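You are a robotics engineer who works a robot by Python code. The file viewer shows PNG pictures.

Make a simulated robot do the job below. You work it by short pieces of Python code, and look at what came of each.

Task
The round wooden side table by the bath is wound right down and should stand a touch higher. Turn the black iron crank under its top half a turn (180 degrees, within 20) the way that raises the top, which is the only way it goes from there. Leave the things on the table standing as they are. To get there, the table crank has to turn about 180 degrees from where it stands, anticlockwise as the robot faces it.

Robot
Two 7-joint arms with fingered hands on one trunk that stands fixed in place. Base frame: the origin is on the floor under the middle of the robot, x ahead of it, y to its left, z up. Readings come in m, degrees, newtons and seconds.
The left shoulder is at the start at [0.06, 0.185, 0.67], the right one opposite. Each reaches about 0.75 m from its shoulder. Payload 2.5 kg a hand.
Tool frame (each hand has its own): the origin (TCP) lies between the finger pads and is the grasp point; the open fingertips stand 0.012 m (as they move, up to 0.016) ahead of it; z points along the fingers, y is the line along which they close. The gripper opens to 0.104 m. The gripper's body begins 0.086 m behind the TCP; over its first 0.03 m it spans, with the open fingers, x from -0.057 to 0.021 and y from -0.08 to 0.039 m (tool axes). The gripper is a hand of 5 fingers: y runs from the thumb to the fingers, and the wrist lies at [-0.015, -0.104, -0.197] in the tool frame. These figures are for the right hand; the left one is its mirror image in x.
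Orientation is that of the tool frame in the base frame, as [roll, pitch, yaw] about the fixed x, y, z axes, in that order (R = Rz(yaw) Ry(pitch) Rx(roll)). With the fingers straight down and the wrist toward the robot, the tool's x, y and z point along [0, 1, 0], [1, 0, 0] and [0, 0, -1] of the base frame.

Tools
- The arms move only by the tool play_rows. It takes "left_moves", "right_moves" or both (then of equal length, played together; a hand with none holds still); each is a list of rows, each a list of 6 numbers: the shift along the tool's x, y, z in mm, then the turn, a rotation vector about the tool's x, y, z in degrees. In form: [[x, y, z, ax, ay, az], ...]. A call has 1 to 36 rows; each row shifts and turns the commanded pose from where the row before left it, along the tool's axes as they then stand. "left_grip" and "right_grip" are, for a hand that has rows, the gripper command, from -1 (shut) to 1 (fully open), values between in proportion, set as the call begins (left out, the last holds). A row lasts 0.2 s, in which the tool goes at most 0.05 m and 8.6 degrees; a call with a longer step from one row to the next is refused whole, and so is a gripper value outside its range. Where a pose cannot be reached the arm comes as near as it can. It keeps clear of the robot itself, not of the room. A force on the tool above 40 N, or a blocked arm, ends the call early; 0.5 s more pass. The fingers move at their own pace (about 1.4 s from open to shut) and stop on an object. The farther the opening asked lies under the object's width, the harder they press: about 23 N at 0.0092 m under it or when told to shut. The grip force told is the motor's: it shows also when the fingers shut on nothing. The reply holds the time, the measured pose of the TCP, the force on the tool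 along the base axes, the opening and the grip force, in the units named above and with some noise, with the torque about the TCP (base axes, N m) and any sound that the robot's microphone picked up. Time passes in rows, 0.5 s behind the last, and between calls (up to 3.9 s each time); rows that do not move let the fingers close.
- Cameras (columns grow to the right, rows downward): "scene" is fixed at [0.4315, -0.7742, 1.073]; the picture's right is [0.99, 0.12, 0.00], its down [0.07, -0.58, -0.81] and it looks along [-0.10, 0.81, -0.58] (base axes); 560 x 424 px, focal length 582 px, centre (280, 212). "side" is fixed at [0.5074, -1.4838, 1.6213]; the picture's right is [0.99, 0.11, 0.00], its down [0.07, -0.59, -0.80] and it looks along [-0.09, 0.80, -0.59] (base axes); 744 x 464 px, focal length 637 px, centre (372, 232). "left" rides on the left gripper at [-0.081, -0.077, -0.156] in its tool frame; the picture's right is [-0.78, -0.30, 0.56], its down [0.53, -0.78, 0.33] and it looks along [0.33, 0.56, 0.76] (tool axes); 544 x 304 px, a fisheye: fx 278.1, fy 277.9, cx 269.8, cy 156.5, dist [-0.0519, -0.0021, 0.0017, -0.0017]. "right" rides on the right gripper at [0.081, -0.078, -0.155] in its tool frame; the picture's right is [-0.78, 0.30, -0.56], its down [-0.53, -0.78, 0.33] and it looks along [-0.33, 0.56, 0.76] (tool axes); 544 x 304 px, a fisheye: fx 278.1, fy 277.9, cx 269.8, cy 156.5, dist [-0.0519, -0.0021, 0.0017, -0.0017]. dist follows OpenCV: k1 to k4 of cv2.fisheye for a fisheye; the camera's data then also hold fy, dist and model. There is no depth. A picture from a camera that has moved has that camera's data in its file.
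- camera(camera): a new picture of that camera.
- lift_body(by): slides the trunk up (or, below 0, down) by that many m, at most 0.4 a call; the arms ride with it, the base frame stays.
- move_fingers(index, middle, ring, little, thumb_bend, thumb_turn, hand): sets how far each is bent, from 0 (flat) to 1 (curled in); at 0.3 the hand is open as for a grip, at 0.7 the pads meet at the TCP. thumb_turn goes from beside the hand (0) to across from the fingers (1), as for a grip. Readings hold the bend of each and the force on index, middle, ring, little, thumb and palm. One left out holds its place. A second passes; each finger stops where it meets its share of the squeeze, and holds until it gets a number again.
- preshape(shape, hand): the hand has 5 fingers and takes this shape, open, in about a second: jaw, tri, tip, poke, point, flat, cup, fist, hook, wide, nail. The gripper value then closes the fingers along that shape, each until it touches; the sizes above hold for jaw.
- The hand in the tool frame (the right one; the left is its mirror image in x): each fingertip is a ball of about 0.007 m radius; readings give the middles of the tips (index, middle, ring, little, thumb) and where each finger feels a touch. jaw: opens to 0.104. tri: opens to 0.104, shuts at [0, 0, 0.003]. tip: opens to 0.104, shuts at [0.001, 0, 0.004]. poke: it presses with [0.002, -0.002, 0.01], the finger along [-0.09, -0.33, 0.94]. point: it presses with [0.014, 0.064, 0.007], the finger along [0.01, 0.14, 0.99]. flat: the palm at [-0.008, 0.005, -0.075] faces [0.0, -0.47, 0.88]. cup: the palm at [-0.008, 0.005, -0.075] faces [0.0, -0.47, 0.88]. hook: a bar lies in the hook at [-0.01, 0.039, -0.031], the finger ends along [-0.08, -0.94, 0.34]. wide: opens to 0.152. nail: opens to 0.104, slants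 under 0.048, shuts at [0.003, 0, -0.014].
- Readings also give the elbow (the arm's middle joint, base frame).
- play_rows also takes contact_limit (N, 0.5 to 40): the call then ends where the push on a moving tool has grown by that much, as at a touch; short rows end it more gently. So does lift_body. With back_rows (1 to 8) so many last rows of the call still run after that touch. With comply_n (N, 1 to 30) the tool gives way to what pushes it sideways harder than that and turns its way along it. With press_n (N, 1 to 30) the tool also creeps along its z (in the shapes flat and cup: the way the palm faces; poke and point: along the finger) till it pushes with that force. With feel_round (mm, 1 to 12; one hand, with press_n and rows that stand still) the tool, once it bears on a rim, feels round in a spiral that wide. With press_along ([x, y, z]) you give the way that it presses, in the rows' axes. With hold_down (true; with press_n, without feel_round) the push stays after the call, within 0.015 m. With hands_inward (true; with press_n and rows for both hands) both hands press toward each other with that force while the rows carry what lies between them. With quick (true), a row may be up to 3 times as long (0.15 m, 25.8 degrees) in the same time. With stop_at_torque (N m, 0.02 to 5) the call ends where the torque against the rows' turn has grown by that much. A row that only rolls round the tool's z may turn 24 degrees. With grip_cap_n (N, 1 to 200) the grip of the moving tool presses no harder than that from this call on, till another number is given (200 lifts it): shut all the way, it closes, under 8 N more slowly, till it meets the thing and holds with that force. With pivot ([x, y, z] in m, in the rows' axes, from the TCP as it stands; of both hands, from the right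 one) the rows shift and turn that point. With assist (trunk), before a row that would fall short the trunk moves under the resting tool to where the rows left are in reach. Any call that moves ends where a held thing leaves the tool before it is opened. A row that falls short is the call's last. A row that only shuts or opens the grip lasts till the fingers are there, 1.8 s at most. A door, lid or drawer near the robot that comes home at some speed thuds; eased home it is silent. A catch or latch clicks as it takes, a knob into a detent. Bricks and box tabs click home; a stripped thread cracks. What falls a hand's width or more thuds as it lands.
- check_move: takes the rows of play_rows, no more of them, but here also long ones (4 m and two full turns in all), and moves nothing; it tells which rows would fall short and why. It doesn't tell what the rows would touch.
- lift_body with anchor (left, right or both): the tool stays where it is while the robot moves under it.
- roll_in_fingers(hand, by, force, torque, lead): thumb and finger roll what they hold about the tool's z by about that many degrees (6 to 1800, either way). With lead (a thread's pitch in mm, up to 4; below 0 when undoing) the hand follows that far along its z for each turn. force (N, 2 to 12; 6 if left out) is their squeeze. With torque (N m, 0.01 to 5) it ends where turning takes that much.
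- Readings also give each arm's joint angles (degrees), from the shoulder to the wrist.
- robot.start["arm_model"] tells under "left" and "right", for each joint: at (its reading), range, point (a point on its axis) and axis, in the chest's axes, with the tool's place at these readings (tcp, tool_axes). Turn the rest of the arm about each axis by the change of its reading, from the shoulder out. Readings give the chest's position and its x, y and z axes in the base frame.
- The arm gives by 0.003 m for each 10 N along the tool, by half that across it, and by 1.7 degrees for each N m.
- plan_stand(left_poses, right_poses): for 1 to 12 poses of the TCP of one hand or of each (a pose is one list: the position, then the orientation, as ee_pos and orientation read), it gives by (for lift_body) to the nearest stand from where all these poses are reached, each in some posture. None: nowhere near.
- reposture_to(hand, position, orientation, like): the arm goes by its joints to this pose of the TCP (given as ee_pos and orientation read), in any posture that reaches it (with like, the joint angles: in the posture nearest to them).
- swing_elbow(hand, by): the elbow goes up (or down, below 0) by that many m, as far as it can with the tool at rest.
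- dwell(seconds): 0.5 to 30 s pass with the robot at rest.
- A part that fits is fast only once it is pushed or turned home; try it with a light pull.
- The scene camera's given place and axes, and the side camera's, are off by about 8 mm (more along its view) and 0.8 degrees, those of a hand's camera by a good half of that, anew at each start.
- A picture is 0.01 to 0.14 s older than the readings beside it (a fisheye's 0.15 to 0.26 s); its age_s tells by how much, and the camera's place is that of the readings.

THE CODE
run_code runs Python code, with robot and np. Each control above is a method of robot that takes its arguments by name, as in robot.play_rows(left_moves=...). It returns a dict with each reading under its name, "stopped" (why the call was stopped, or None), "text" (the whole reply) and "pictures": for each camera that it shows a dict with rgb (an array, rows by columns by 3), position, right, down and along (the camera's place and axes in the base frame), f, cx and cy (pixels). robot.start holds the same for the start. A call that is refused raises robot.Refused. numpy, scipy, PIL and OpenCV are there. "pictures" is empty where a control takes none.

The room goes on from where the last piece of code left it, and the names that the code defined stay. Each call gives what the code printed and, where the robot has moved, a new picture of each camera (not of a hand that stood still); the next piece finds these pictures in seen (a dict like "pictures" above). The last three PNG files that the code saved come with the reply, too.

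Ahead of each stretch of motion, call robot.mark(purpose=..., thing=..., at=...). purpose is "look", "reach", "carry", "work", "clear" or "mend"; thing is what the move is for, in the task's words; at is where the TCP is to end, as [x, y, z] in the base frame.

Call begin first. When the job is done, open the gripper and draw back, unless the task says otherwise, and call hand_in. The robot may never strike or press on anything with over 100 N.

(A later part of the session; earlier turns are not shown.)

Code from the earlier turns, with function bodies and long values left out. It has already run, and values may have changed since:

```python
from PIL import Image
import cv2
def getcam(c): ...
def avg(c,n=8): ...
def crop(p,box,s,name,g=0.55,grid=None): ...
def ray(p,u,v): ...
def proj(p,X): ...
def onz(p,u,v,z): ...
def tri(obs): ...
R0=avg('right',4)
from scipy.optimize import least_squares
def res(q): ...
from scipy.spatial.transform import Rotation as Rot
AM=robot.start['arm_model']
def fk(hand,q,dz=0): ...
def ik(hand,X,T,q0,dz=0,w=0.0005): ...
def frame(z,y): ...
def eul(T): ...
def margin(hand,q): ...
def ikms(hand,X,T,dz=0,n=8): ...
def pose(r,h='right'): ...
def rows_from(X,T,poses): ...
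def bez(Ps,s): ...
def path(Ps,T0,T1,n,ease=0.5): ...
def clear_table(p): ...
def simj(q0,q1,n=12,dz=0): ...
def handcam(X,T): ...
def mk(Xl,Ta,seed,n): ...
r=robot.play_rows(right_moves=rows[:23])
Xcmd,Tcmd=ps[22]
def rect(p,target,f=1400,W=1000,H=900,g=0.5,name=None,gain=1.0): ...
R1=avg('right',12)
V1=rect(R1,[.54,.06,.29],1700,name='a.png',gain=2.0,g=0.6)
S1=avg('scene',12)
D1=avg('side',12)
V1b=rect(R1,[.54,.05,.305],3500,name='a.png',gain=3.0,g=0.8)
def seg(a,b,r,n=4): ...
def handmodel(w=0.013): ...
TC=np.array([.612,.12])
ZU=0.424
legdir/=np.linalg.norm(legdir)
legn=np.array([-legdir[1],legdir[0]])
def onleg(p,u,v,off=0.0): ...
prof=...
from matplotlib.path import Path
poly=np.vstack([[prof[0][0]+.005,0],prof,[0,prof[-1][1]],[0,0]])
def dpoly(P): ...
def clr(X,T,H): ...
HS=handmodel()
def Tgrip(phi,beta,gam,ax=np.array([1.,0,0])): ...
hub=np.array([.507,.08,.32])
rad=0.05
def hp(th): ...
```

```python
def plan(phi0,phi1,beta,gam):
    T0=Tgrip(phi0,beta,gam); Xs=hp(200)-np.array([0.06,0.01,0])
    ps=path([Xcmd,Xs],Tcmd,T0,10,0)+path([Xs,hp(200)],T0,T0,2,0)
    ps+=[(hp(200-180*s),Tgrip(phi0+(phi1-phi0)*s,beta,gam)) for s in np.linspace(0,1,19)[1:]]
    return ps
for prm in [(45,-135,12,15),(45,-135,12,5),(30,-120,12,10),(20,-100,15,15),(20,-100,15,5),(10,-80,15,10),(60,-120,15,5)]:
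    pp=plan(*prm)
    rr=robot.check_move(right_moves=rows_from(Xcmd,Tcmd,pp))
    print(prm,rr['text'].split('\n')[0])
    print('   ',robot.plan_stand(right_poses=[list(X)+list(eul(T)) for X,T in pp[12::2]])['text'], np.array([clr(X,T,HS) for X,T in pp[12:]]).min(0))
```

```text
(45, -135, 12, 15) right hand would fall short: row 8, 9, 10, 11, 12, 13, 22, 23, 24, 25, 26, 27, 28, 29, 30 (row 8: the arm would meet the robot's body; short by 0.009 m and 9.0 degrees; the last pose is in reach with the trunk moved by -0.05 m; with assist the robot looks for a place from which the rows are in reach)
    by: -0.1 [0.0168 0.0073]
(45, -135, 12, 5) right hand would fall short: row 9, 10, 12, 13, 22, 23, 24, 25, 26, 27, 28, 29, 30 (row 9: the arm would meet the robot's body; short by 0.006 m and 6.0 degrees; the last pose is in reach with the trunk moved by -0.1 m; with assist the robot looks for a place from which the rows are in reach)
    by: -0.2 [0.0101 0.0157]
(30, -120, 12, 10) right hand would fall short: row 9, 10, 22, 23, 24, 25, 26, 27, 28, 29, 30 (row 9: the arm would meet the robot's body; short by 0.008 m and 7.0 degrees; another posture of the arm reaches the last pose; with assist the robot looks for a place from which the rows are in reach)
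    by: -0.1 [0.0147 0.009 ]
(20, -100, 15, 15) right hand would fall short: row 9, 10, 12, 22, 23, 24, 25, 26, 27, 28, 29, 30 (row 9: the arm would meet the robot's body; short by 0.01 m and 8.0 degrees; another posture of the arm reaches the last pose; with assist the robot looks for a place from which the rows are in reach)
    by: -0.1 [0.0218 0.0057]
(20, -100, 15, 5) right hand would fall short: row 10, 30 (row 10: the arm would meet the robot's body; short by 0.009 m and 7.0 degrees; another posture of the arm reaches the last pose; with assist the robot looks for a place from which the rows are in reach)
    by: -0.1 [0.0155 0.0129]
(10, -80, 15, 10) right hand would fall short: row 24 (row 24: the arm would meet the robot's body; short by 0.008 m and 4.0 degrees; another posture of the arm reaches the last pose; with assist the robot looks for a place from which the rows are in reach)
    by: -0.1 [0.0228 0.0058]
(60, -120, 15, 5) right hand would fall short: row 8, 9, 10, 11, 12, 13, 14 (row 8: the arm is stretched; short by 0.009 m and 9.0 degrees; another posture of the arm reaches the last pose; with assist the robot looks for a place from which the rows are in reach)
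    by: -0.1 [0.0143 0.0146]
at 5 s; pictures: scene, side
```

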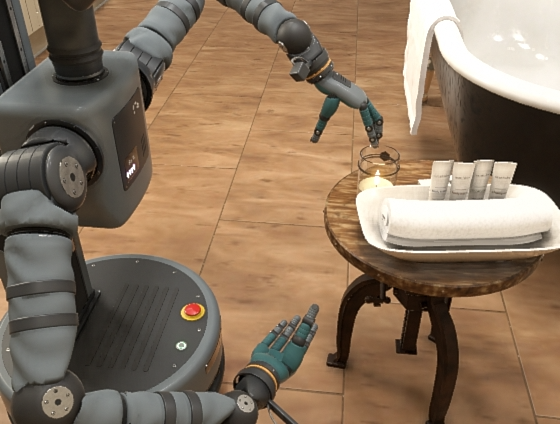

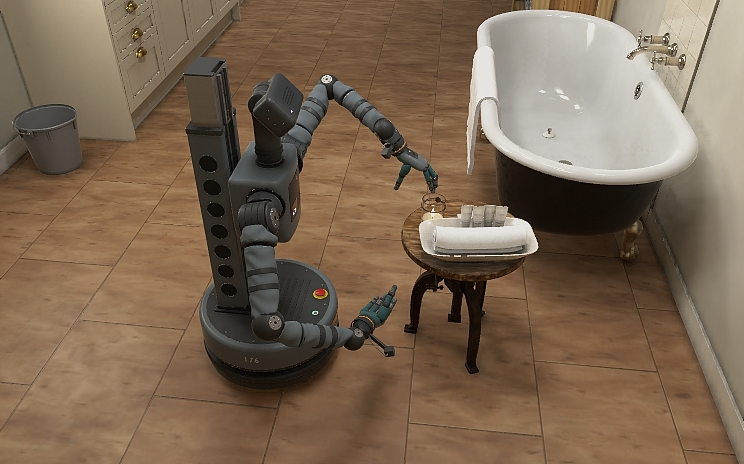

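```python
def ikm(hand,X,T,q0,dz,wq=0.003,wm=0.02):
    rg=np.array(AM[hand]['range'])
    def r(q):
        x,t,_=fk(hand,q,dz)
        m=np.maximum(0,35-np.minimum(q-rg[:,0],rg[:,1]-q))
        return np.r_[(x-X)*1000,Rot.from_matrix(t@T.T).as_rotvec()*200,(q-q0)*wq,m*wm]
    f=least_squares(r,np.clip(q0,rg[:,0]+3,rg[:,1]-3),bounds=(rg[:,0]+2,rg[:,1]-2))
    return f.x,np.linalg.norm(f.fun[:6])
Rz=lambda a:Rot.from_euler('z',a,degrees=True).as_matrix()
for dz in [-.1,-.15,-.2]:
  for phi0,phi1,beta,gam,yaw in [(60,-120,15,5,0),(60,-120,15,5,12),(50,-110,15,8,10)]:
    print('---',dz,phi0,phi1,beta,gam,yaw)
    q=np.array([15,25,-55,90,-20,10,-40.])
    for s in np.linspace(0,1,5):
        X=hp(200-180*s);T=Rz(yaw)@Tgrip(phi0+(phi1-phi0)*s,beta,gam)
        q,e=ikm('right',X,T,q,dz)
        print(int(180*s),q.round(0),round(e,2),np.round(clr(X,T,HS),3),fk('right',q,dz)[2][3].round(2))
XL,TL=pose(r,'left'); q=np.array(r['left_joint angles'])
for dz in [-.05,-.1,-.15,-.2]:
    q,e=ik('left',XL,TL,q,dz,0.002); print(dz,q.round(0),round(e,2),fk('left',q,dz)[2][3].round(2))
```

```text
--- -0.1 60 -120 15 5 0
0 [ 21.  -1. -64.  56.  60.  73. -84.] 0.0 [0.053 0.063] [ 0.17 -0.16  0.32]
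45 [  14.   14.  -53.   89.   61.   31. -131.] 0.0 [0.026 0.055] [ 0.14 -0.23  0.32]
90 [  12.    7.  -42.  107.  -12.  -27. -100.] 0.0 [0.022 0.046] [ 0.13 -0.2   0.31]
135 [  44.    7.  -72.  103.   -7.  -72. -105.] 0.0 [0.014 0.029] [ 0.25 -0.2   0.38]
180 [  63.  -10.  -94.   80.    9.  -95. -121.] 0.0 [0.022 0.015] [ 0.29 -0.12  0.45]
--- -0.1 60 -120 15 5 12
0 [ 17.   4. -55.  63.  45.  62. -69.] 0.0 [0.053 0.068] [ 0.15 -0.19  0.32]
45 [ 15.  19. -49.  89.  33.  25. -96.] 0.0 [0.026 0.065] [ 0.14 -0.26  0.32]
90 [  21.   20.  -48.  106.   13.  -20. -108.] 0.0 [0.022 0.047] [ 0.17 -0.26  0.33]
135 [  37.   12.  -61.  107.    3.  -60. -125.] 0.0 [0.014 0.028] [ 0.23 -0.22  0.36]
180 [  58.   -1.  -88.   91.    3.  -87. -133.] 0.0 [0.019 0.014] [ 0.29 -0.16  0.43]
--- -0.1 50 -110 15 8 10
0 [ 14.   5. -52.  68.  43.  53. -80.] 0.0 [0.051 0.063] [ 0.14 -0.19  0.31]
45 [  10.   14.  -43.   92.   31.   18. -105.] 0.0 [0.029 0.061] [ 0.12 -0.24  0.31]
90 [  13.   12.  -41.  106.   10.  -21. -116.] 0.0 [0.022 0.047] [ 0.14 -0.23  0.32]
135 [  32.   11.  -60.  106.   -5.  -55. -121.] 0.0 [0.018 0.027] [ 0.21 -0.22  0.35]
180 [  53.    2.  -85.   93.   -3.  -81. -127.] 0.0 [0.025 0.012] [ 0.28 -0.17  0.41]
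--- -0.15 60 -120 15 5 0
0 [ 19.   3. -59.  73.  62.  64. -94.] 0.0 [0.053 0.063] [ 0.16 -0.18  0.27]
45 [   7.    7.  -40.  100.   60.   15. -139.] 0.0 [0.026 0.055] [ 0.11 -0.2   0.26]
90 [  17.    8.  -44.  114.   -8.  -38. -100.] 0.0 [0.022 0.046] [ 0.16 -0.21  0.27]
135 [  53.    7.  -73.  108.    1.  -79. -104.] 0.0 [0.014 0.029] [ 0.28 -0.2   0.36]
180 [  84.  -12. -104.   85.   32.  -94. -109.] 0.0 [0.022 0.015] [ 0.32 -0.11  0.49]
--- -0.15 60 -120 15 5 12
0 [ 13.   6. -49.  78.  45.  50. -76.] 0.0 [0.053 0.068] [ 0.13 -0.2   0.26]
45 [ 13.  17. -42. 100.  32.  13. -96.] 0.0 [0.026 0.065] [ 0.13 -0.25  0.27]
90 [  25.   20.  -46.  113.   16.  -30. -107.] 0.0 [0.022 0.047] [ 0.18 -0.26  0.29]
135 [  45.   12.  -61.  111.    9.  -68. -124.] 0.0 [0.014 0.028] [ 0.26 -0.22  0.34]
180 [  77.   -1.  -97.   95.   21.  -89. -122.] 0.0 [0.019 0.014] [ 0.32 -0.16  0.46]
--- -0.15 50 -110 15 8 10
0 [ 11.   6. -46.  83.  44.  42. -87.] 0.0 [0.051 0.063] [ 0.12 -0.2   0.26]
45 [   8.   11.  -37.  102.   30.    5. -106.] 0.0 [0.029 0.061] [ 0.12 -0.23  0.26]
90 [  18.   12.  -40.  113.   10.  -32. -114.] 0.0 [0.022 0.047] [ 0.16 -0.23  0.27]
135 [  40.   11.  -60.  111.    1.  -64. -120.] 0.0 [0.018 0.027] [ 0.24 -0.22  0.32]
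180 [  67.    2.  -89.   98.    9.  -86. -122.] 0.0 [0.025 0.012] [ 0.31 -0.17  0.41]
--- -0.2 60 -120 15 5 0
0 [  18.    4.  -57.   86.   67.   56. -104.] 0.0 [0.053 0.063] [ 0.16 -0.19  0.22]
45 [   2.   -4.  -29.  108.   21.   -3. -109.] 0.0 [0.026 0.055] [ 0.09 -0.15  0.2 ]
90 [ 27.  10. -46. 119.  -5. -49. -95.] 0.0 [0.022 0.046] [ 0.2  -0.21  0.24]
135 [ 69.   9. -78. 110.  14. -84. -95.] 0.0 [0.014 0.029] [ 0.32 -0.21  0.38]
180 [  98.  -13. -106.   88.   46.  -91. -105.] 0.0 [0.022 0.015] [ 0.32 -0.11  0.5 ]
--- -0.2 60 -120 15 5 12
0 [ 12.   6. -46.  91.  50.  39. -84.] 0.0 [0.053 0.068] [ 0.13 -0.2   0.21]
45 [  13.   14.  -36.  108.   34.    0. -100.] 0.0 [0.026 0.065] [ 0.13 -0.24  0.22]
90 [  29.   18.  -43.  118.   20.  -40. -108.] 0.0 [0.022 0.047] [ 0.2  -0.25  0.25]
135 [  54.   12.  -61.  114.   16.  -75. -121.] 0.0 [0.014 0.028] [ 0.28 -0.22  0.32]
180 [  92.   -2. -100.   98.   35.  -87. -117.] 0.0 [0.019 0.014] [ 0.33 -0.15  0.48]
--- -0.2 50 -110 15 8 10
0 [  9.   6. -43.  95.  51.  32. -97.] 0.0 [0.051 0.063] [ 0.12 -0.2   0.21]
45 [   9.    8.  -32.  111.   23.   -7. -100.] 0.0 [0.029 0.061] [ 0.12 -0.21  0.21]
90 [  25.   12.  -41.  119.   11.  -42. -109.] 0.0 [0.022 0.047] [ 0.19 -0.23  0.24]
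135 [  50.   11.  -61.  114.    9.  -72. -116.] 0.0 [0.018 0.027] [ 0.27 -0.22  0.31]
180 [  85.    1.  -96.  101.   25.  -86. -112.] 0.0 [0.025 0.012] [ 0.33 -0.17  0.44]
-0.05 [-24. 119.  32. 117.  88. -56.  50.] 0.0 [0.13 0.42 0.74]
-0.1 [-20. 121.  37. 112.  97. -61.  44.] 0.0 [0.13 0.41 0.71]
-0.15 [-18. 124.  41. 105. 105. -67.  38.] 0.0 [0.13 0.4  0.67]
-0.2 [-17. 129.  45.  96. 111. -73.  33.] 0.0 [0.13 0.39 0.64]
at 5 s; pictures: none, as the robot has not moved
```

```python
robot.mark(purpose='reach',thing='table crank',at=Xcmd.tolist())
r=robot.lift_body(by=-0.12,anchor='both')
print(r['text'])
Xcmd,Tcmd=pose(r)
def plan(phi0,phi1,beta,gam,yaw):
    T0=Rz(yaw)@Tgrip(phi0,beta,gam); Xs=hp(200)-np.array([0.06,0.01,0])
    ps=path([Xcmd,Xs],Tcmd,T0,10,0)+path([Xs,hp(200)],T0,T0,2,0)
    ps+=[(hp(200-180*s),Rz(yaw)@Tgrip(phi0+(phi1-phi0)*s,beta,gam)) for s in np.linspace(0,1,19)[1:]]
    return ps
for prm in [(60,-120,15,5,12),(50,-130,12,8,12),(50,-110,15,8,10),(40,-120,15,8,10),(30,-110,15,8,10),(50,-130,12,8,5)]:
    pp=plan(*prm)
    rr=robot.check_move(right_moves=rows_from(Xcmd,Tcmd,pp))
    print(prm,rr['text'].split('\n')[0], np.array([clr(X,T,HS) for X,T in pp[12:]]).min(0))
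```

```text
time_s: 7.7
left_ee_pos: [0.4452, 0.2537, 0.519]
left_orientation: [-179.9, 0.1, 89.9]
left_force: [-0.1, 0.2, 0.2]
left_ft_torque: [0.02, -0.02, 0.01]
left_grip_width: 0.104
left_gripper_force: 0.1
left_shape: jaw
left_bend: [0.3, 0.3, 0.3, 0.3, 0.3, 0.97]
left_finger forces: [0.0, 0.0, 0.1, 0.0, 0.1, 0.1]
left_fingertips: [[-0.0058, 0.0581, 0.0035], [0.0104, 0.0589, 0.0045], [0.0271, 0.0592, 0.0], [0.0425, 0.0573, -0.0184], [0.0, -0.058, 0.0023]]
left_joint angles: [-18.6, 122.8, 37.2, 109.8, 100.5, -63.2, 41.7]
left_elbow: [0.1259, 0.404, 0.6933]
right_ee_pos: [0.4105, -0.0787, 0.358]
right_orientation: [-63.5, 15.3, -20.9]
right_force: [-0.3, 0.5, -0.2]
right_ft_torque: [0.01, 0.03, -0.03]
right_grip_width: 0.1037
right_gripper_force: 0.1
right_shape: jaw
right_bend: [0.3, 0.3, 0.3, 0.3, 0.3, 0.97]
right_finger forces: [0.1, 0.1, 0.0, 0.0, 0.0, 0.0]
right_fingertips: [[0.0061, 0.0587, 0.0035], [-0.0113, 0.0591, 0.004], [-0.0285, 0.0591, -0.0005], [-0.0429, 0.0561, -0.0187], [0.0003, -0.0583, 0.002]]
right_joint angles: [23.5, 66.3, -52.5, 110.7, -25.0, 31.3, -87.5]
right_elbow: [0.1212, -0.4256, 0.4472]
trunk travel left (down, up): [-0.105, 0.745]
chest position: [0.0014, 0.0004, 0.5538]
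chest axes: [[1.0, 0.0, -0.0027], [0.0, 1.0, -0.0001], [0.0027, 0.0001, 1.0]]
(60, -120, 15, 5, 12) right hand would fall short: row 10, 24, 25, 26, 27, 28, 29, 30 (row 10: the arm would meet the robot's body; short by 0.009 m and 9.0 degrees; another posture of the arm reaches the last pose; with assist the robot looks for a place from which the rows are in reach) [0.0143 0.0137]
(50, -130, 12, 8, 12) right hand would fall short: row 10 (row 10: the arm would meet the robot's body; short by 0.009 m and 9.0 degrees; another posture of the arm reaches the last pose; with assist the robot looks for a place from which the rows are in reach) [0.0131 0.0121]
(50, -110, 15, 8, 10) right hand would fall short: row 10, 24, 25, 26, 27, 28, 29, 30 (row 10: the arm would meet the robot's body; short by 0.012 m and 12.0 degrees; another posture of the arm reaches the last pose; with assist the robot looks for a place from which the rows are in reach) [0.0177 0.0115]
(40, -120, 15, 8, 10) right hand would fall short: row 10, 23, 24, 25, 26, 27, 28, 29, 30 (row 10: the arm would meet the robot's body; short by 0.009 m and 8.0 degrees; another posture of the arm reaches the last pose; with assist the robot looks for a place from which the rows are in reach) [0.0145 0.0112]
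(30, -110, 15, 8, 10) every row is in reach [0.0158 0.0115]
(50, -130, 12, 8, 5) right hand would fall short: row 9, 10, 22, 23, 24, 25, 26, 27, 28, 29, 30 (row 9: the arm would meet the robot's body; short by 0.006 m and 6.0 degrees; another posture of the arm reaches the last pose; with assist the robot looks for a place from which the rows are in reach) [0.0131 0.0123]
at 8 s; pictures: scene, side
```

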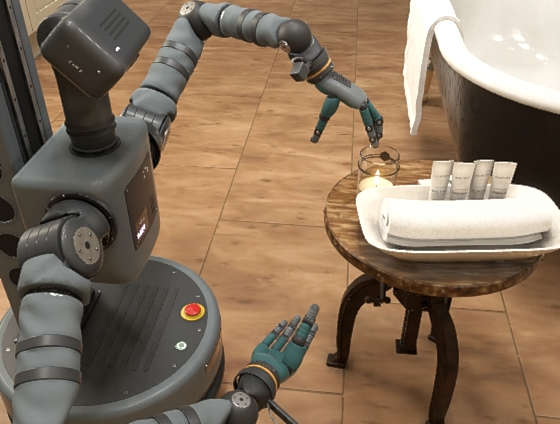

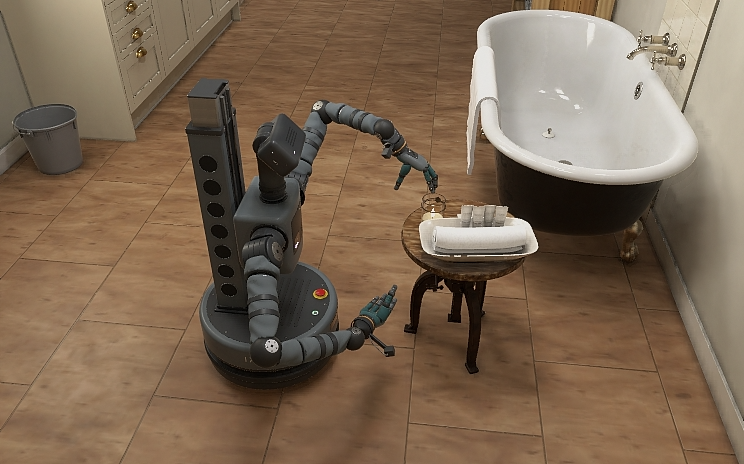

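```python
Xs=np.array([0.452,0.008,0.305]); Ts=Rz(14)@Tgrip(15,12,6)
ps=path([Xcmd,[0.425,-0.03,0.315],Xs],Tcmd,Ts,15,0.4)
rows=rows_from(Xcmd,Tcmd,ps)
print(np.linalg.norm(np.array(rows)[:,3:],axis=1).round(1))
HO=handmodel(0.059)
print(np.array([clr(X,T,HO) for X,T in ps]).min(0))
c=handcam(Xs,Ts); print(c['position'],proj(c,hp(200)),proj(c,hub+[.03,0,0]))
ck=robot.check_move(right_moves=rows)['text'];print(ck)
if ck.startswith('every') and np.linalg.norm(np.array(rows)[:,3:],axis=1).max()<8.6:
    robot.mark(purpose='reach',thing='table crank',at=Xs.tolist())
    r=robot.preshape(shape='tri',hand='right'); print(r['right_fingertips'],r['right_bend'])
    r=robot.play_rows(right_moves=rows,right_grip=-0.1)
    Xcmd,Tcmd=Xs,Ts
    print('\n'.join(l for l in r['text'].split('\n') if not l.startswith('left')))
    R2=avg('right',12)
    V2=rect(R2,[.53,.07,.315],1500,name='a.png',gain=2.0,g=0.6)
```

```text
[3.9 4.7 5.4 5.9 6.4 6.7 6.9 6.9 6.9 6.7 6.4 5.9 5.4 4.7 3.9]
[0.0551 0.0756]
[ 0.3219 -0.0579  0.1802] [223.7298 193.4225] [224.5271 164.2109]
every row is in reach
right fingertips at the last pose, as now bent (base frame): [[0.447, 0.066, 0.314], [0.445, 0.062, 0.331], [0.439, 0.057, 0.346], [0.418, 0.049, 0.357], [0.461, -0.048, 0.29]]
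[[0.0088, 0.0581, 0.0024], [-0.009, 0.0592, 0.004], [-0.025, -0.0072, -0.0524], [-0.0364, -0.0083, -0.057], [0.0003, -0.0583, 0.002]] [0.31, 0.3, 0.93, 0.93, 0.3, 0.97]
time_s: 12.6
right_ee_pos: [0.4503, 0.0091, 0.3042]
right_orientation: [56.3, 72.0, 63.3]
right_force: [0.5, -0.3, 1.2]
right_ft_torque: [0.0, 0.02, -0.02]
right_grip_width: 0.0467
right_gripper_force: 0.0
right_shape: tri
right_bend: [0.52, 0.52, 0.95, 0.96, 0.51, 1.0]
right_finger forces: [0.1, 0.1, 0.0, 0.1, 0.0, 0.0]
right_fingertips: [[0.0094, 0.0297, 0.0038], [-0.0087, 0.0296, 0.0045], [-0.0245, -0.007, -0.0556], [-0.036, -0.0083, -0.0623], [-0.0006, -0.0314, 0.0028]]
right_joint angles: [-0.5, 21.9, -39.6, 100.1, 10.2, 21.8, -77.4]
right_elbow: [0.0736, -0.2746, 0.297]
right joints allow a turn about the tool's z of: [20.0, -200.0]
trunk travel left (down, up): [-0.105, 0.745]
chest position: [0.0013, 0.0009, 0.5537]
chest axes: [[1.0, 0.0, -0.0025], [0.0, 1.0, -0.0011], [0.0025, 0.0011, 1.0]]
at 13 s; pictures: scene, right, side, a.png
```

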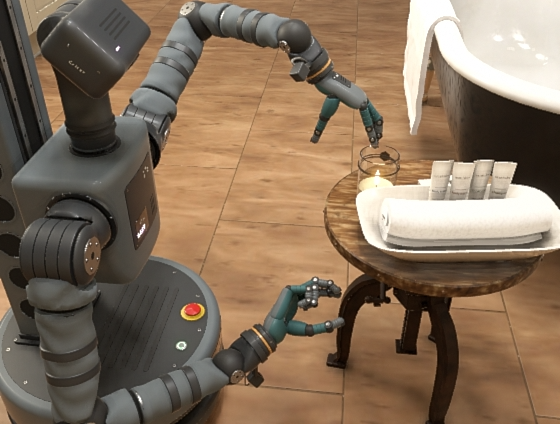

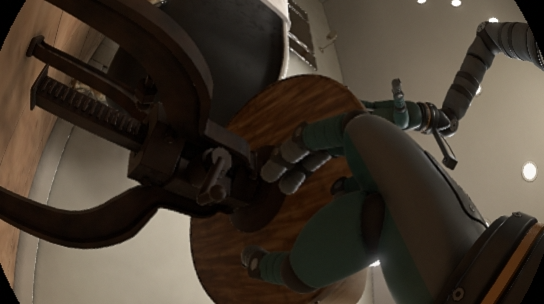

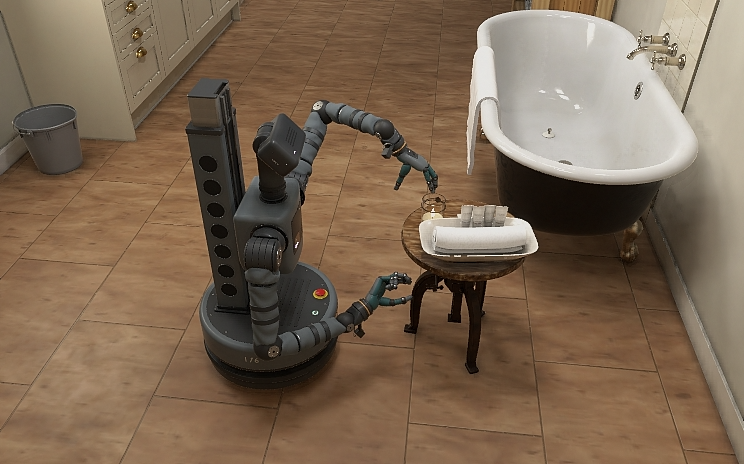

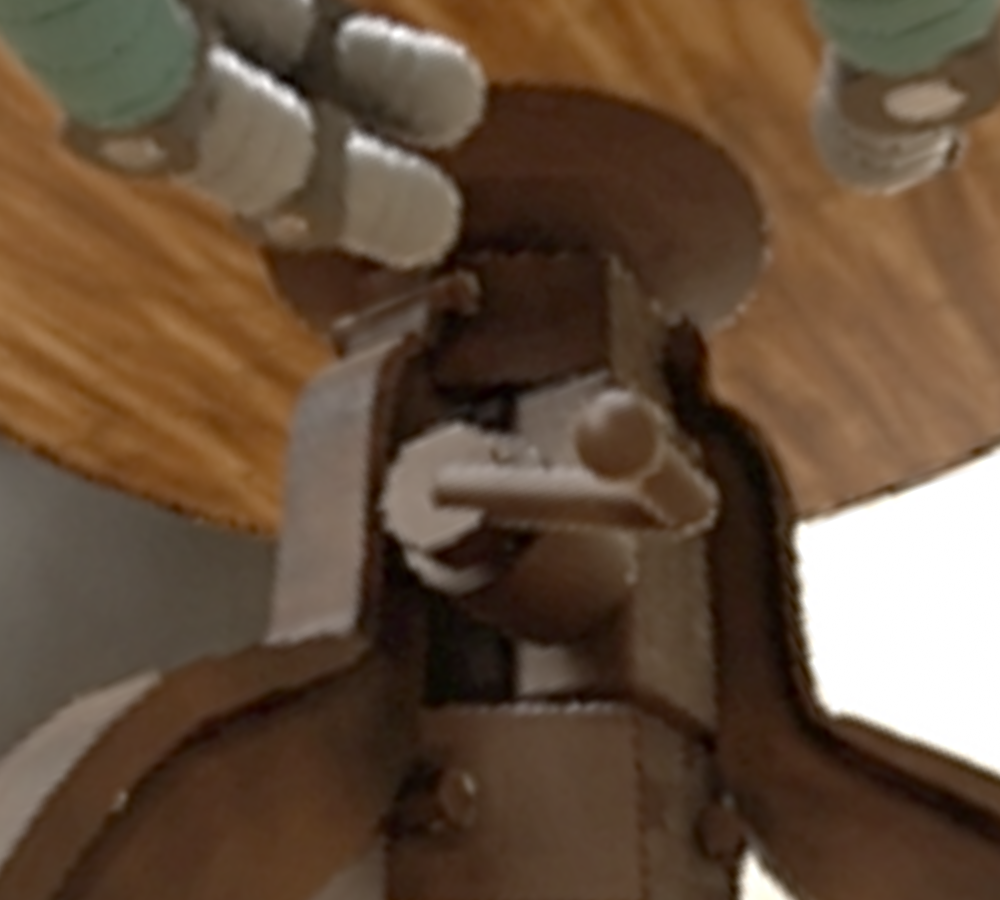

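```python
r2=r
V2b=rect(R2,[.525,.06,.312],3200,name='a.png',gain=3.0,g=0.8)
print('ball',tri([(V1,391,416),(V2,617,435)]))
print('root',tri([(V1,525,415),(V2,685,500)]))
print('hub',tri([(V1,465,283),(V2,440,487)]))
print('collar top corner',tri([(V1,683,457),(V2,635,707)]))
print('upper collar corner',tri([(V1,690,90),(V2,610,372)]))
X2,T2=pose(r2)
Vt=rect(R2,X2,1000,gain=1.5,g=0.7)
im=Vt['rgb'].copy()
for i in [0,1,4]:
    W=X2+T2@np.array(r2['right_fingertips'][i]); u,v=proj(Vt,W); rad_=0.007/np.linalg.norm(W-Vt['position'])*1000
    cv2.circle(im,(int(u),int(v)),int(rad_),(0,255,0),1); print(i,u,v)
Image.fromarray(im[200:700,150:850]).resize((1400,1000)).save('b.png')
```

```text
ball (array([0.5103, 0.0366, 0.2999]), [np.float64(0.0010101405475716001), np.float64(0.0010101405475716973)])
root (array([0.537 , 0.0369, 0.2994]), [np.float64(0.0005337440868228747), np.float64(0.000533744086822807)])
hub (array([0.5454, 0.0947, 0.3223]), [np.float64(0.0015742901476316113), np.float64(0.0015742901476317162)])
collar top corner (array([0.5895, 0.0739, 0.284 ]), [np.float64(0.0005919170591063282), np.float64(0.0005919170591063396)])
upper collar corner (array([0.5907, 0.0766, 0.3661]), [np.float64(0.00020359259881887862), np.float64(0.0002035925988189246)])
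0 363.52262826368946 501.0921072562187
1 386.2515656200258 424.21892673690354
4 665.5073616263919 453.05192760697634
at 13 s; pictures: a.png, b.png
```

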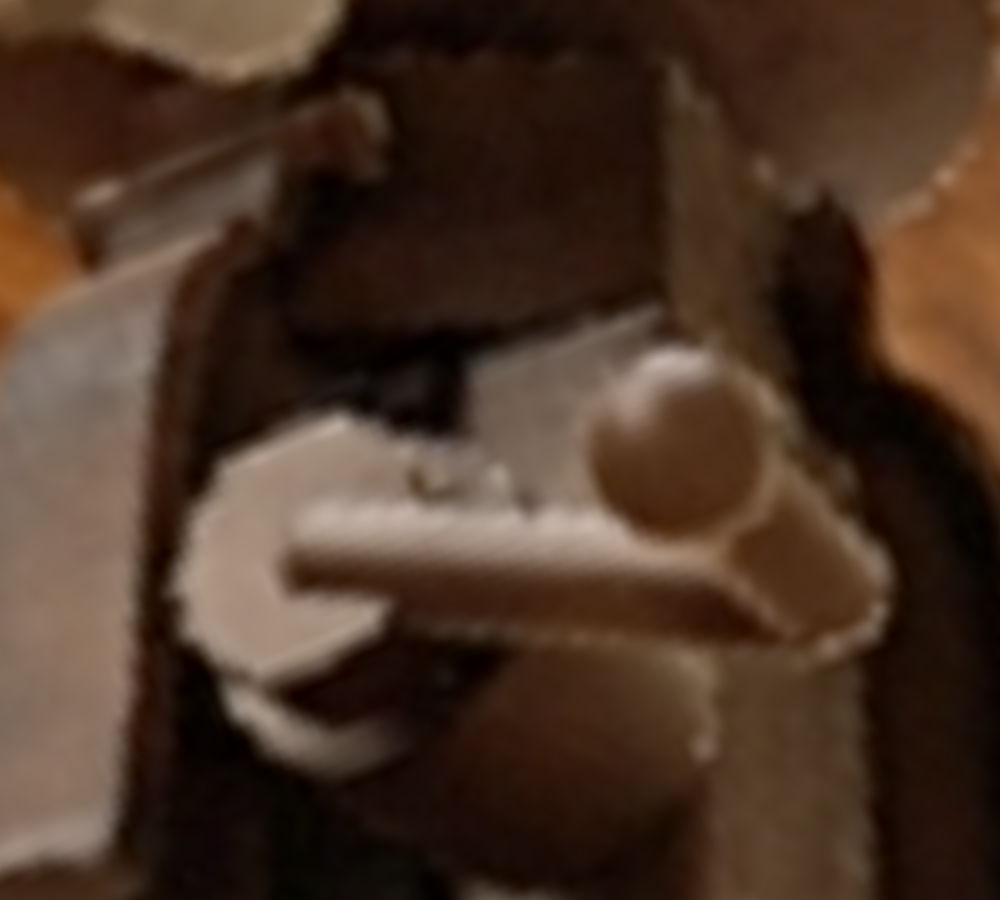

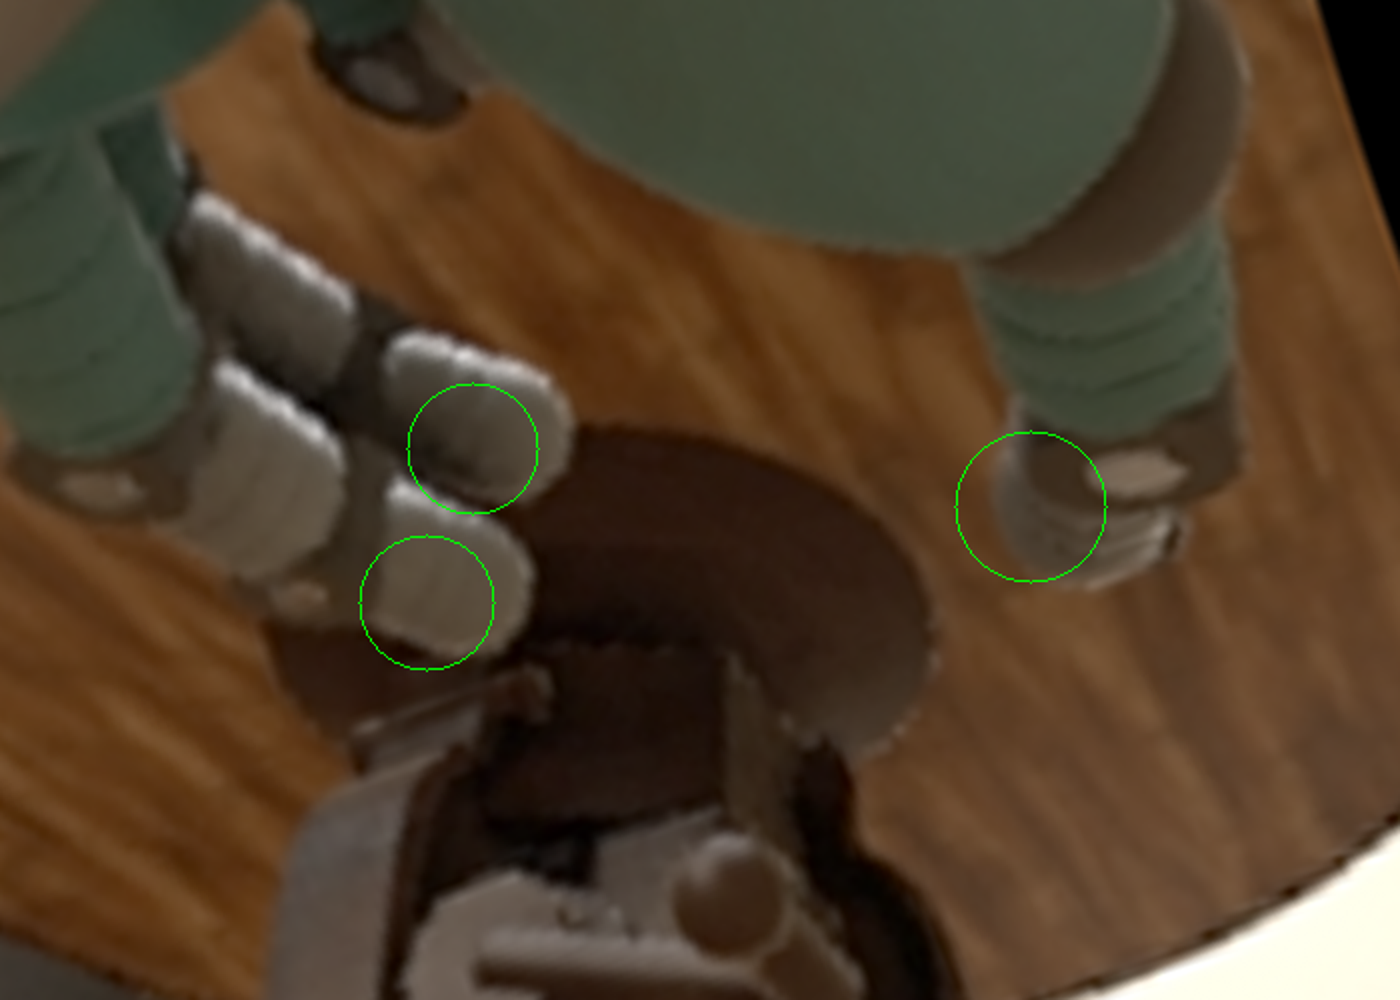

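```python
S2=avg('scene',12);D2=avg('side',12)
def over(p,box,s,name,pts,g=0.6):
    a=crop(p,box,s,name,g,10)
    for W,rr in pts:
        u,v=proj(p,W); cv2.circle(a,(int((u-box[0]+.5)*s),int((v-box[1]+.5)*s)),int(rr*p['f']/np.linalg.norm(W-p['position'])*s),(0,255,0),1)
    Image.fromarray(a).save(name)
tipsW=[(X2+T2@np.array(r2['right_fingertips'][i]),.007) for i in [0,1,4]]
ball=np.array([0.5103,0.0366,0.2999])
over(S2,(295,265,400,345),11,'a.png',tipsW+[(ball,.007)])
V2w=rect(R2,[.55,.09,.25],700,W=1100,H=1000,name='b.png',gain=2.5,g=0.7)
V1w=rect(R1,[.55,.09,.28],800,W=1100,H=1000,name='c.png',gain=2.5,g=0.7)
```

```text
at 13 s; pictures: a.png, b.png, c.png
```

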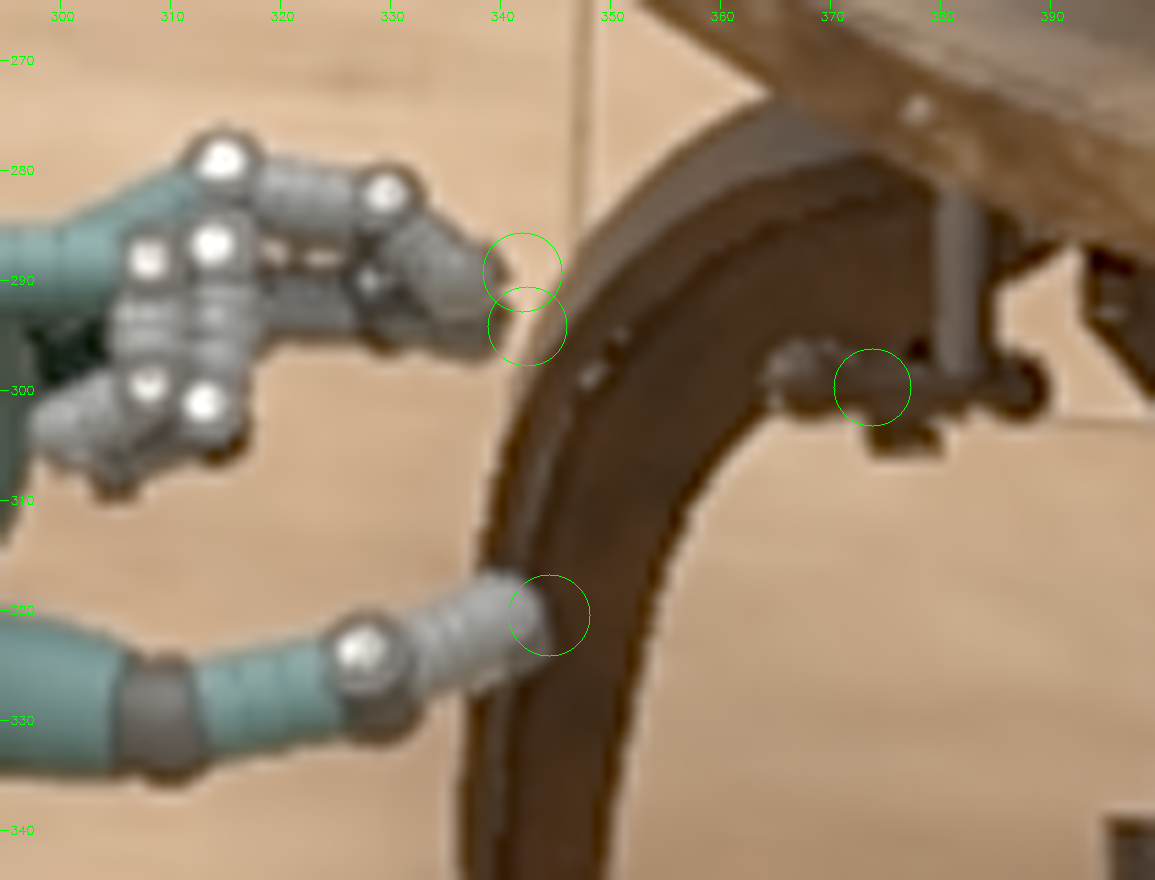

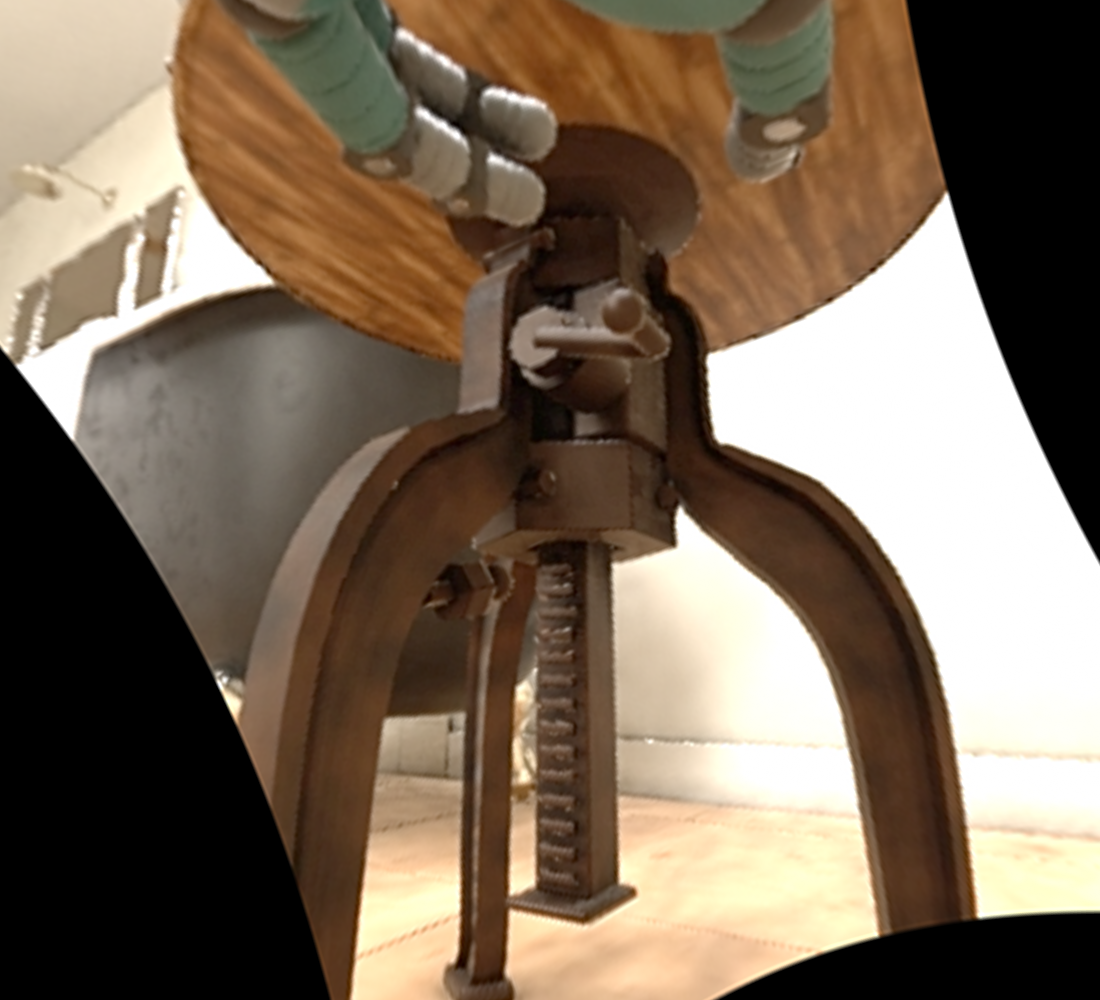

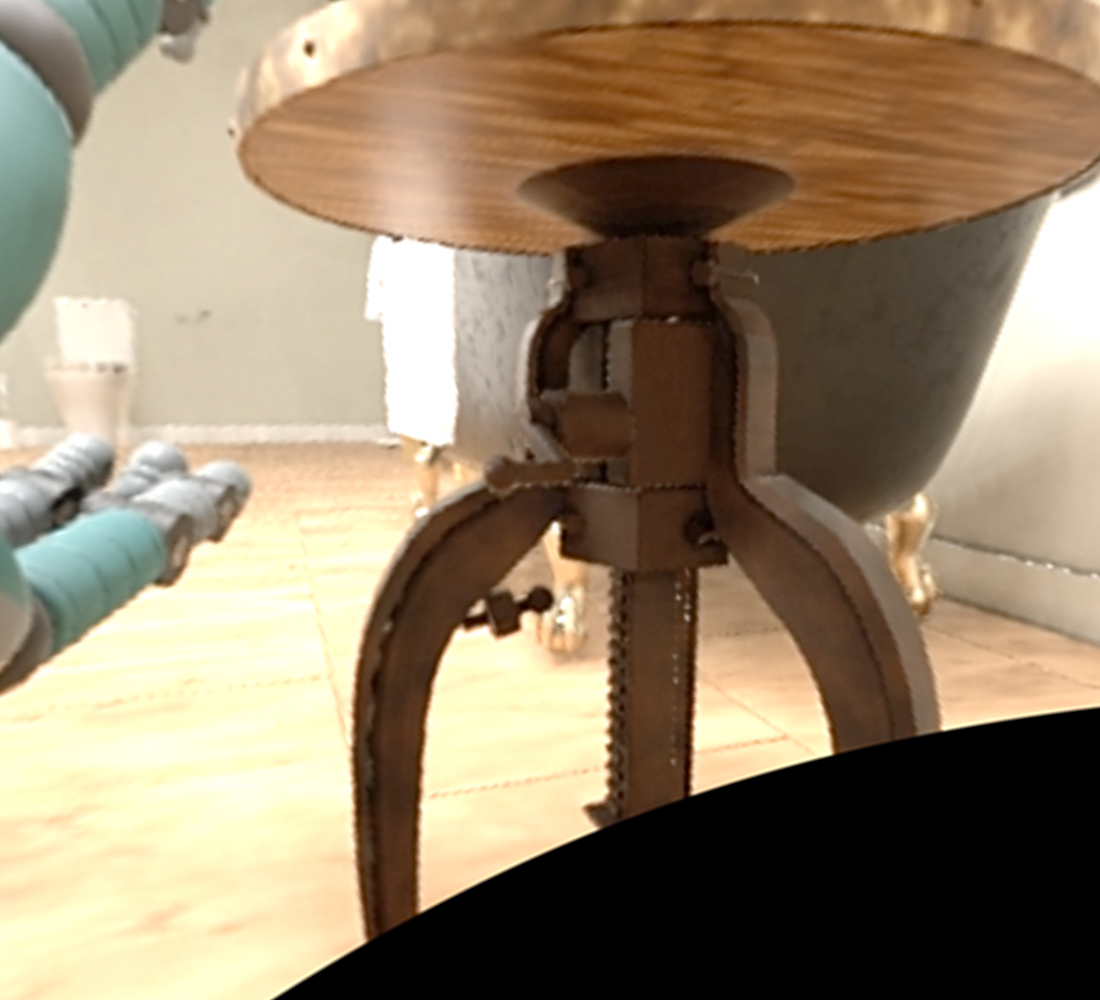

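```python
def raw(V,p,u,v):
    o,d=ray(V,u,v); return proj(p,o+d)
def adj(p,e):
    q=dict(p); B=np.c_[p['right'],p['down'],p['along']]
    q['position']=p['position']+B@e[:3]; B2=B@Rot.from_rotvec(e[3:]).as_matrix()
    q['right'],q['down'],q['along']=B2.T; return q
cams={'R1':(R1,0),'R2':(R2,0),'R0':(R0,0),'S':(S2,1),'D':(D2,2)}
f1=lambda V,u,v:('R1',raw(V,R1,u,v),0.5); f2=lambda V,u,v:('R2',raw(V,R2,u,v),0.5)
fs=lambda u,v,s=0.6:('S',np.array([u,v]),s); fd=lambda u,v,s=0.7:('D',np.array([u,v]),s)
OBS={'ball':[f1(V1,391,416),f2(V2b,677,450),fs(367.5,298.9),fd(426.2,285.5)],
'root':[f1(V1,525,415),f2(V2b,820,590),fs(381.7,299.5),fd(435.7,286)],
'ct':[f1(V1,683,457),f2(V2,635,707)],
'cb':[f1(V1,683,620),f2(V2w,632,530),fs(407,309.5)],
'uc':[f1(V1,690,90),f2(V2,610,372)],
'tb':[('R1',np.array([199,73.5]),.5),fs(387,300),fd(441,287)],
'pl':[f2(V2w,583,920),fs(395.8,351),fd(448,321.5,1)],
}
KN=[(tipsW[0][0],[f2(Vt,384,492.5),fs(337.3,294.3,1)]),(tipsW[1][0],[f2(Vt,404,417.5),fs(337,289.5,1)]),(tipsW[2][0],[f2(Vt,685,460),fs(340.6,320.3,1)])]
rim1=[raw(V1w,R1,*a) for a in [(240,150),(300,92),(400,57),(550,32),(750,22),(950,42),(1070,85),(1050,192),(900,232),(780,250),(500,249),(350,224),(270,190)]]
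rim2=[raw(V2w,R2,*a) for a in [(178,100),(200,195),(270,280),(360,330),(450,358),(720,349),(830,305),(900,248),(945,195)]]
names=list(OBS); x0=np.r_[np.zeros(18),np.concatenate([tri([(cams[c][0],*uv) for c,uv,s in OBS[n]])[0] for n in names]),.612,.12,.424,.195]
def resb(x):
    C={k:adj(p,x[6*i:6*i+6]) for k,(p,i) in cams.items()}
    r=[x[0:3]/.003,x[3:6]/.005,x[6:9]/.007,x[9:12]/.009,x[12:15]/.007,x[15:18]/.009]
    for j,n in enumerate(names):
        for c,uv,s in OBS[n]: r.append((proj(C[c],x[18+3*j:21+3*j])-uv)/s)
    for W,ob in KN:
        for c,uv,s in ob: r.append((proj(C[c],W)-uv)/max(s,0.8))
    t=x[-4:]
    for c,pts in [('R1',rim1),('R2',rim2)]:
        for uv in pts:
            X=onz(C[c],*uv,t[2]); r.append([(np.hypot(X[0]-t[0],X[1]-t[1])-t[3])/(0.002 if c=='R2' else 0.006)])
    return np.concatenate(r)
fb=least_squares(resb,x0,x_scale=0.01); x=fb.x
print(x[:18].reshape(3,6)); cov=np.linalg.inv(fb.jac.T@fb.jac)
PT={n:x[18+3*j:21+3*j] for j,n in enumerate(names)}
for j,n in enumerate(names): print(n,PT[n],np.sqrt(np.diag(cov))[18+3*j:21+3*j])
print('top',x[-4:],'rms',np.sqrt(np.mean(fb.fun**2))); print(fb.fun.round(1))
eR,eS,eD=x[:6],x[6:12],x[12:18]
R1a,R2a,Sa,Da=adj(R1,eR),adj(R2,eR),adj(S2,eS),adj(D2,eD)
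print('hubface',tri([(R1a,*raw(V1,R1,465,283)),(R2a,*raw(V2b,R2,290,555))]))
```

```text
[[ 0.0008 -0.0029  0.0038 -0.001  -0.0021 -0.0088]
 [ 0.0017 -0.0021 -0.0041 -0.0014  0.0071  0.0008]
 [ 0.0002 -0.0007  0.0004  0.0004 -0.0002  0.0008]]
ball [0.5095 0.039  0.2989] [0.0008 0.0006 0.0004]
root [0.5364 0.0395 0.2988] [0.0009 0.0006 0.0005]
ct [0.5886 0.0755 0.284 ] [0.0015 0.0009 0.0006]
cb [0.5912 0.0765 0.245 ] [0.0013 0.0008 0.0007]
uc [0.5895 0.0787 0.3655] [0.0015 0.0011 0.0007]
tb [0.5569 0.1234 0.2205] [0.0014 0.0027 0.0014]
pl [0.5894 0.1009 0.0904] [0.0021 0.0015 0.0018]
top [0.6184 0.1238 0.4322 0.1991] rms 0.7747364419460997
[ 0.3 -1.   1.3 -0.2 -0.4 -1.8  0.2 -0.3 -0.6 -0.2  0.8  0.1  0.  -0.1
  0.1  0.  -0.   0.1  0.6  0.2 -0.1  0.2  0.7  0.1  0.7 -0.3  0.5  1.2
 -0.7  0.   0.8  0.8 -0.6 -0.3  0.2  0.7 -0.6  0.1 -0.5 -1.5  0.7  0.
 -0.6 -1.1  0.7  1.4 -1.4  0.2  0.   0.   0.1 -0.3 -0.1  0.7  0.4 -0.1
  0.1  0.9 -0.1 -0.2 -1.3 -2.7 -0.1 -0.2 -0.8 -1.4 -0.3 -0.4  2.1  1.7
 -1.4 -0.1  0.3  0.  -0.  -0.2 -0.3 -0.6 -1.   0.  -0.7  0.4 -0.8 -0.2
 -0.  -1.   0.4  1.8 -0.  -1.  -0.8  1.4 -0.1  0.5]
hubface (array([0.5452, 0.0978, 0.3214]), [np.float64(0.0006530258234326278), np.float64(0.0006530258234326015)])
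at 13 s; pictures: none, as the robot has not moved
```

```python
def plane_hit(pa,uv1,uv2,pb,uv):
    o,d1=ray(pa,*uv1);_,d2=ray(pa,*uv2);n=np.cross(d1,d2);ob,db=ray(pb,*uv)
    return ob+db*((o-ob)@n)/(db@n)
st=raw(V2b,R2,295,548)
print('arm start via scene',plane_hit(Sa,(381.9,298),(381.9,283),R2a,st))
print('arm start via side',plane_hit(Da,(436.1,284),(436,274),R2a,st))
print('arm start via V1',plane_hit(R1a,raw(V1b,R1,505,480),raw(V1b,R1,375,320),R2a,st))
pc=[onz(R2a,*raw(V2w,R2,*a),PT['pl'][2]) for a in [(583,920),(508,907),(637,893)]];print(pc,np.degrees(np.arctan2(*(pc[2]-pc[0])[[1,0]])),np.degrees(np.arctan2(*(pc[1]-pc[0])[[1,0]])))
a=onz(Sa,395.8,351,.09);b=onz(Sa,416,352.2,.09);print(a,b,np.degrees(np.arctan2(*(b-a)[[1,0]])))
print('feet',onz(Sa,336,363,.005),onz(Da,472,370,.005),onz(R2a,*raw(V2w,R2,480,985),0.01))
def drawcrank(V,H,ax,ballp,name,rr=0.0):
    im=V['rgb'].copy()
    t=(ballp-H)@ax; root=ballp-ax*t; u=root-H; R_=np.linalg.norm(u);u/=R_; w=np.cross(ax,u)
    P=lambda X:tuple(int(round(c)) for c in proj(V,X))
    cv2.line(im,P(H),P(root),(0,255,0),1);cv2.line(im,P(root),P(ballp),(0,255,0),1);cv2.line(im,P(H),P(H+ax*.06),(255,255,0),1)
    for off,R2_ in [(0.003,0.014)]:
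        pts=[P(H+ax*off+R2_*(u*np.cos(a)+w*np.sin(a))) for a in np.linspace(0,6.283,30)]
        cv2.polylines(im,[np.array(pts)],True,(0,255,255),1)
    cv2.circle(im,P(ballp),int(.0068*V['f']/np.linalg.norm(ballp-V['position'])),(0,255,0),1)
    Image.fromarray(im).save(name); return R_
ball=PT['ball']
W1=rect(R1a,[.535,.06,.31],3200,gain=3,g=.8);W2=rect(R2a,[.53,.06,.31],3000,gain=3,g=.8)
ax=Rz(-4)@[1,0,0]; H=np.array([.5415,.096,.3195])
print(drawcrank(W1,H,ax,ball,'a.png'),drawcrank(W2,H,ax,ball,'b.png'))
```

```text
arm start via scene [0.5355 0.0903 0.3153]
arm start via side [0.5359 0.0906 0.3156]
arm start via V1 [0.5384 0.0923 0.3171]
[array([0.5889, 0.1004, 0.0904]), array([0.5857, 0.1344, 0.0904]), array([0.6332, 0.0982, 0.0904])] -2.8253000339610033 95.39659661384619
[0.5894 0.1027 0.09  ] [0.633  0.1045 0.09  ] 2.362812367648126
feet [0.4634 0.1257 0.005 ] [ 0.6766 -0.0307  0.005 ] [0.6911 0.228  0.01  ]
0.06258223599384574 0.06258223599384574
at 13 s; pictures: a.png, b.png
```

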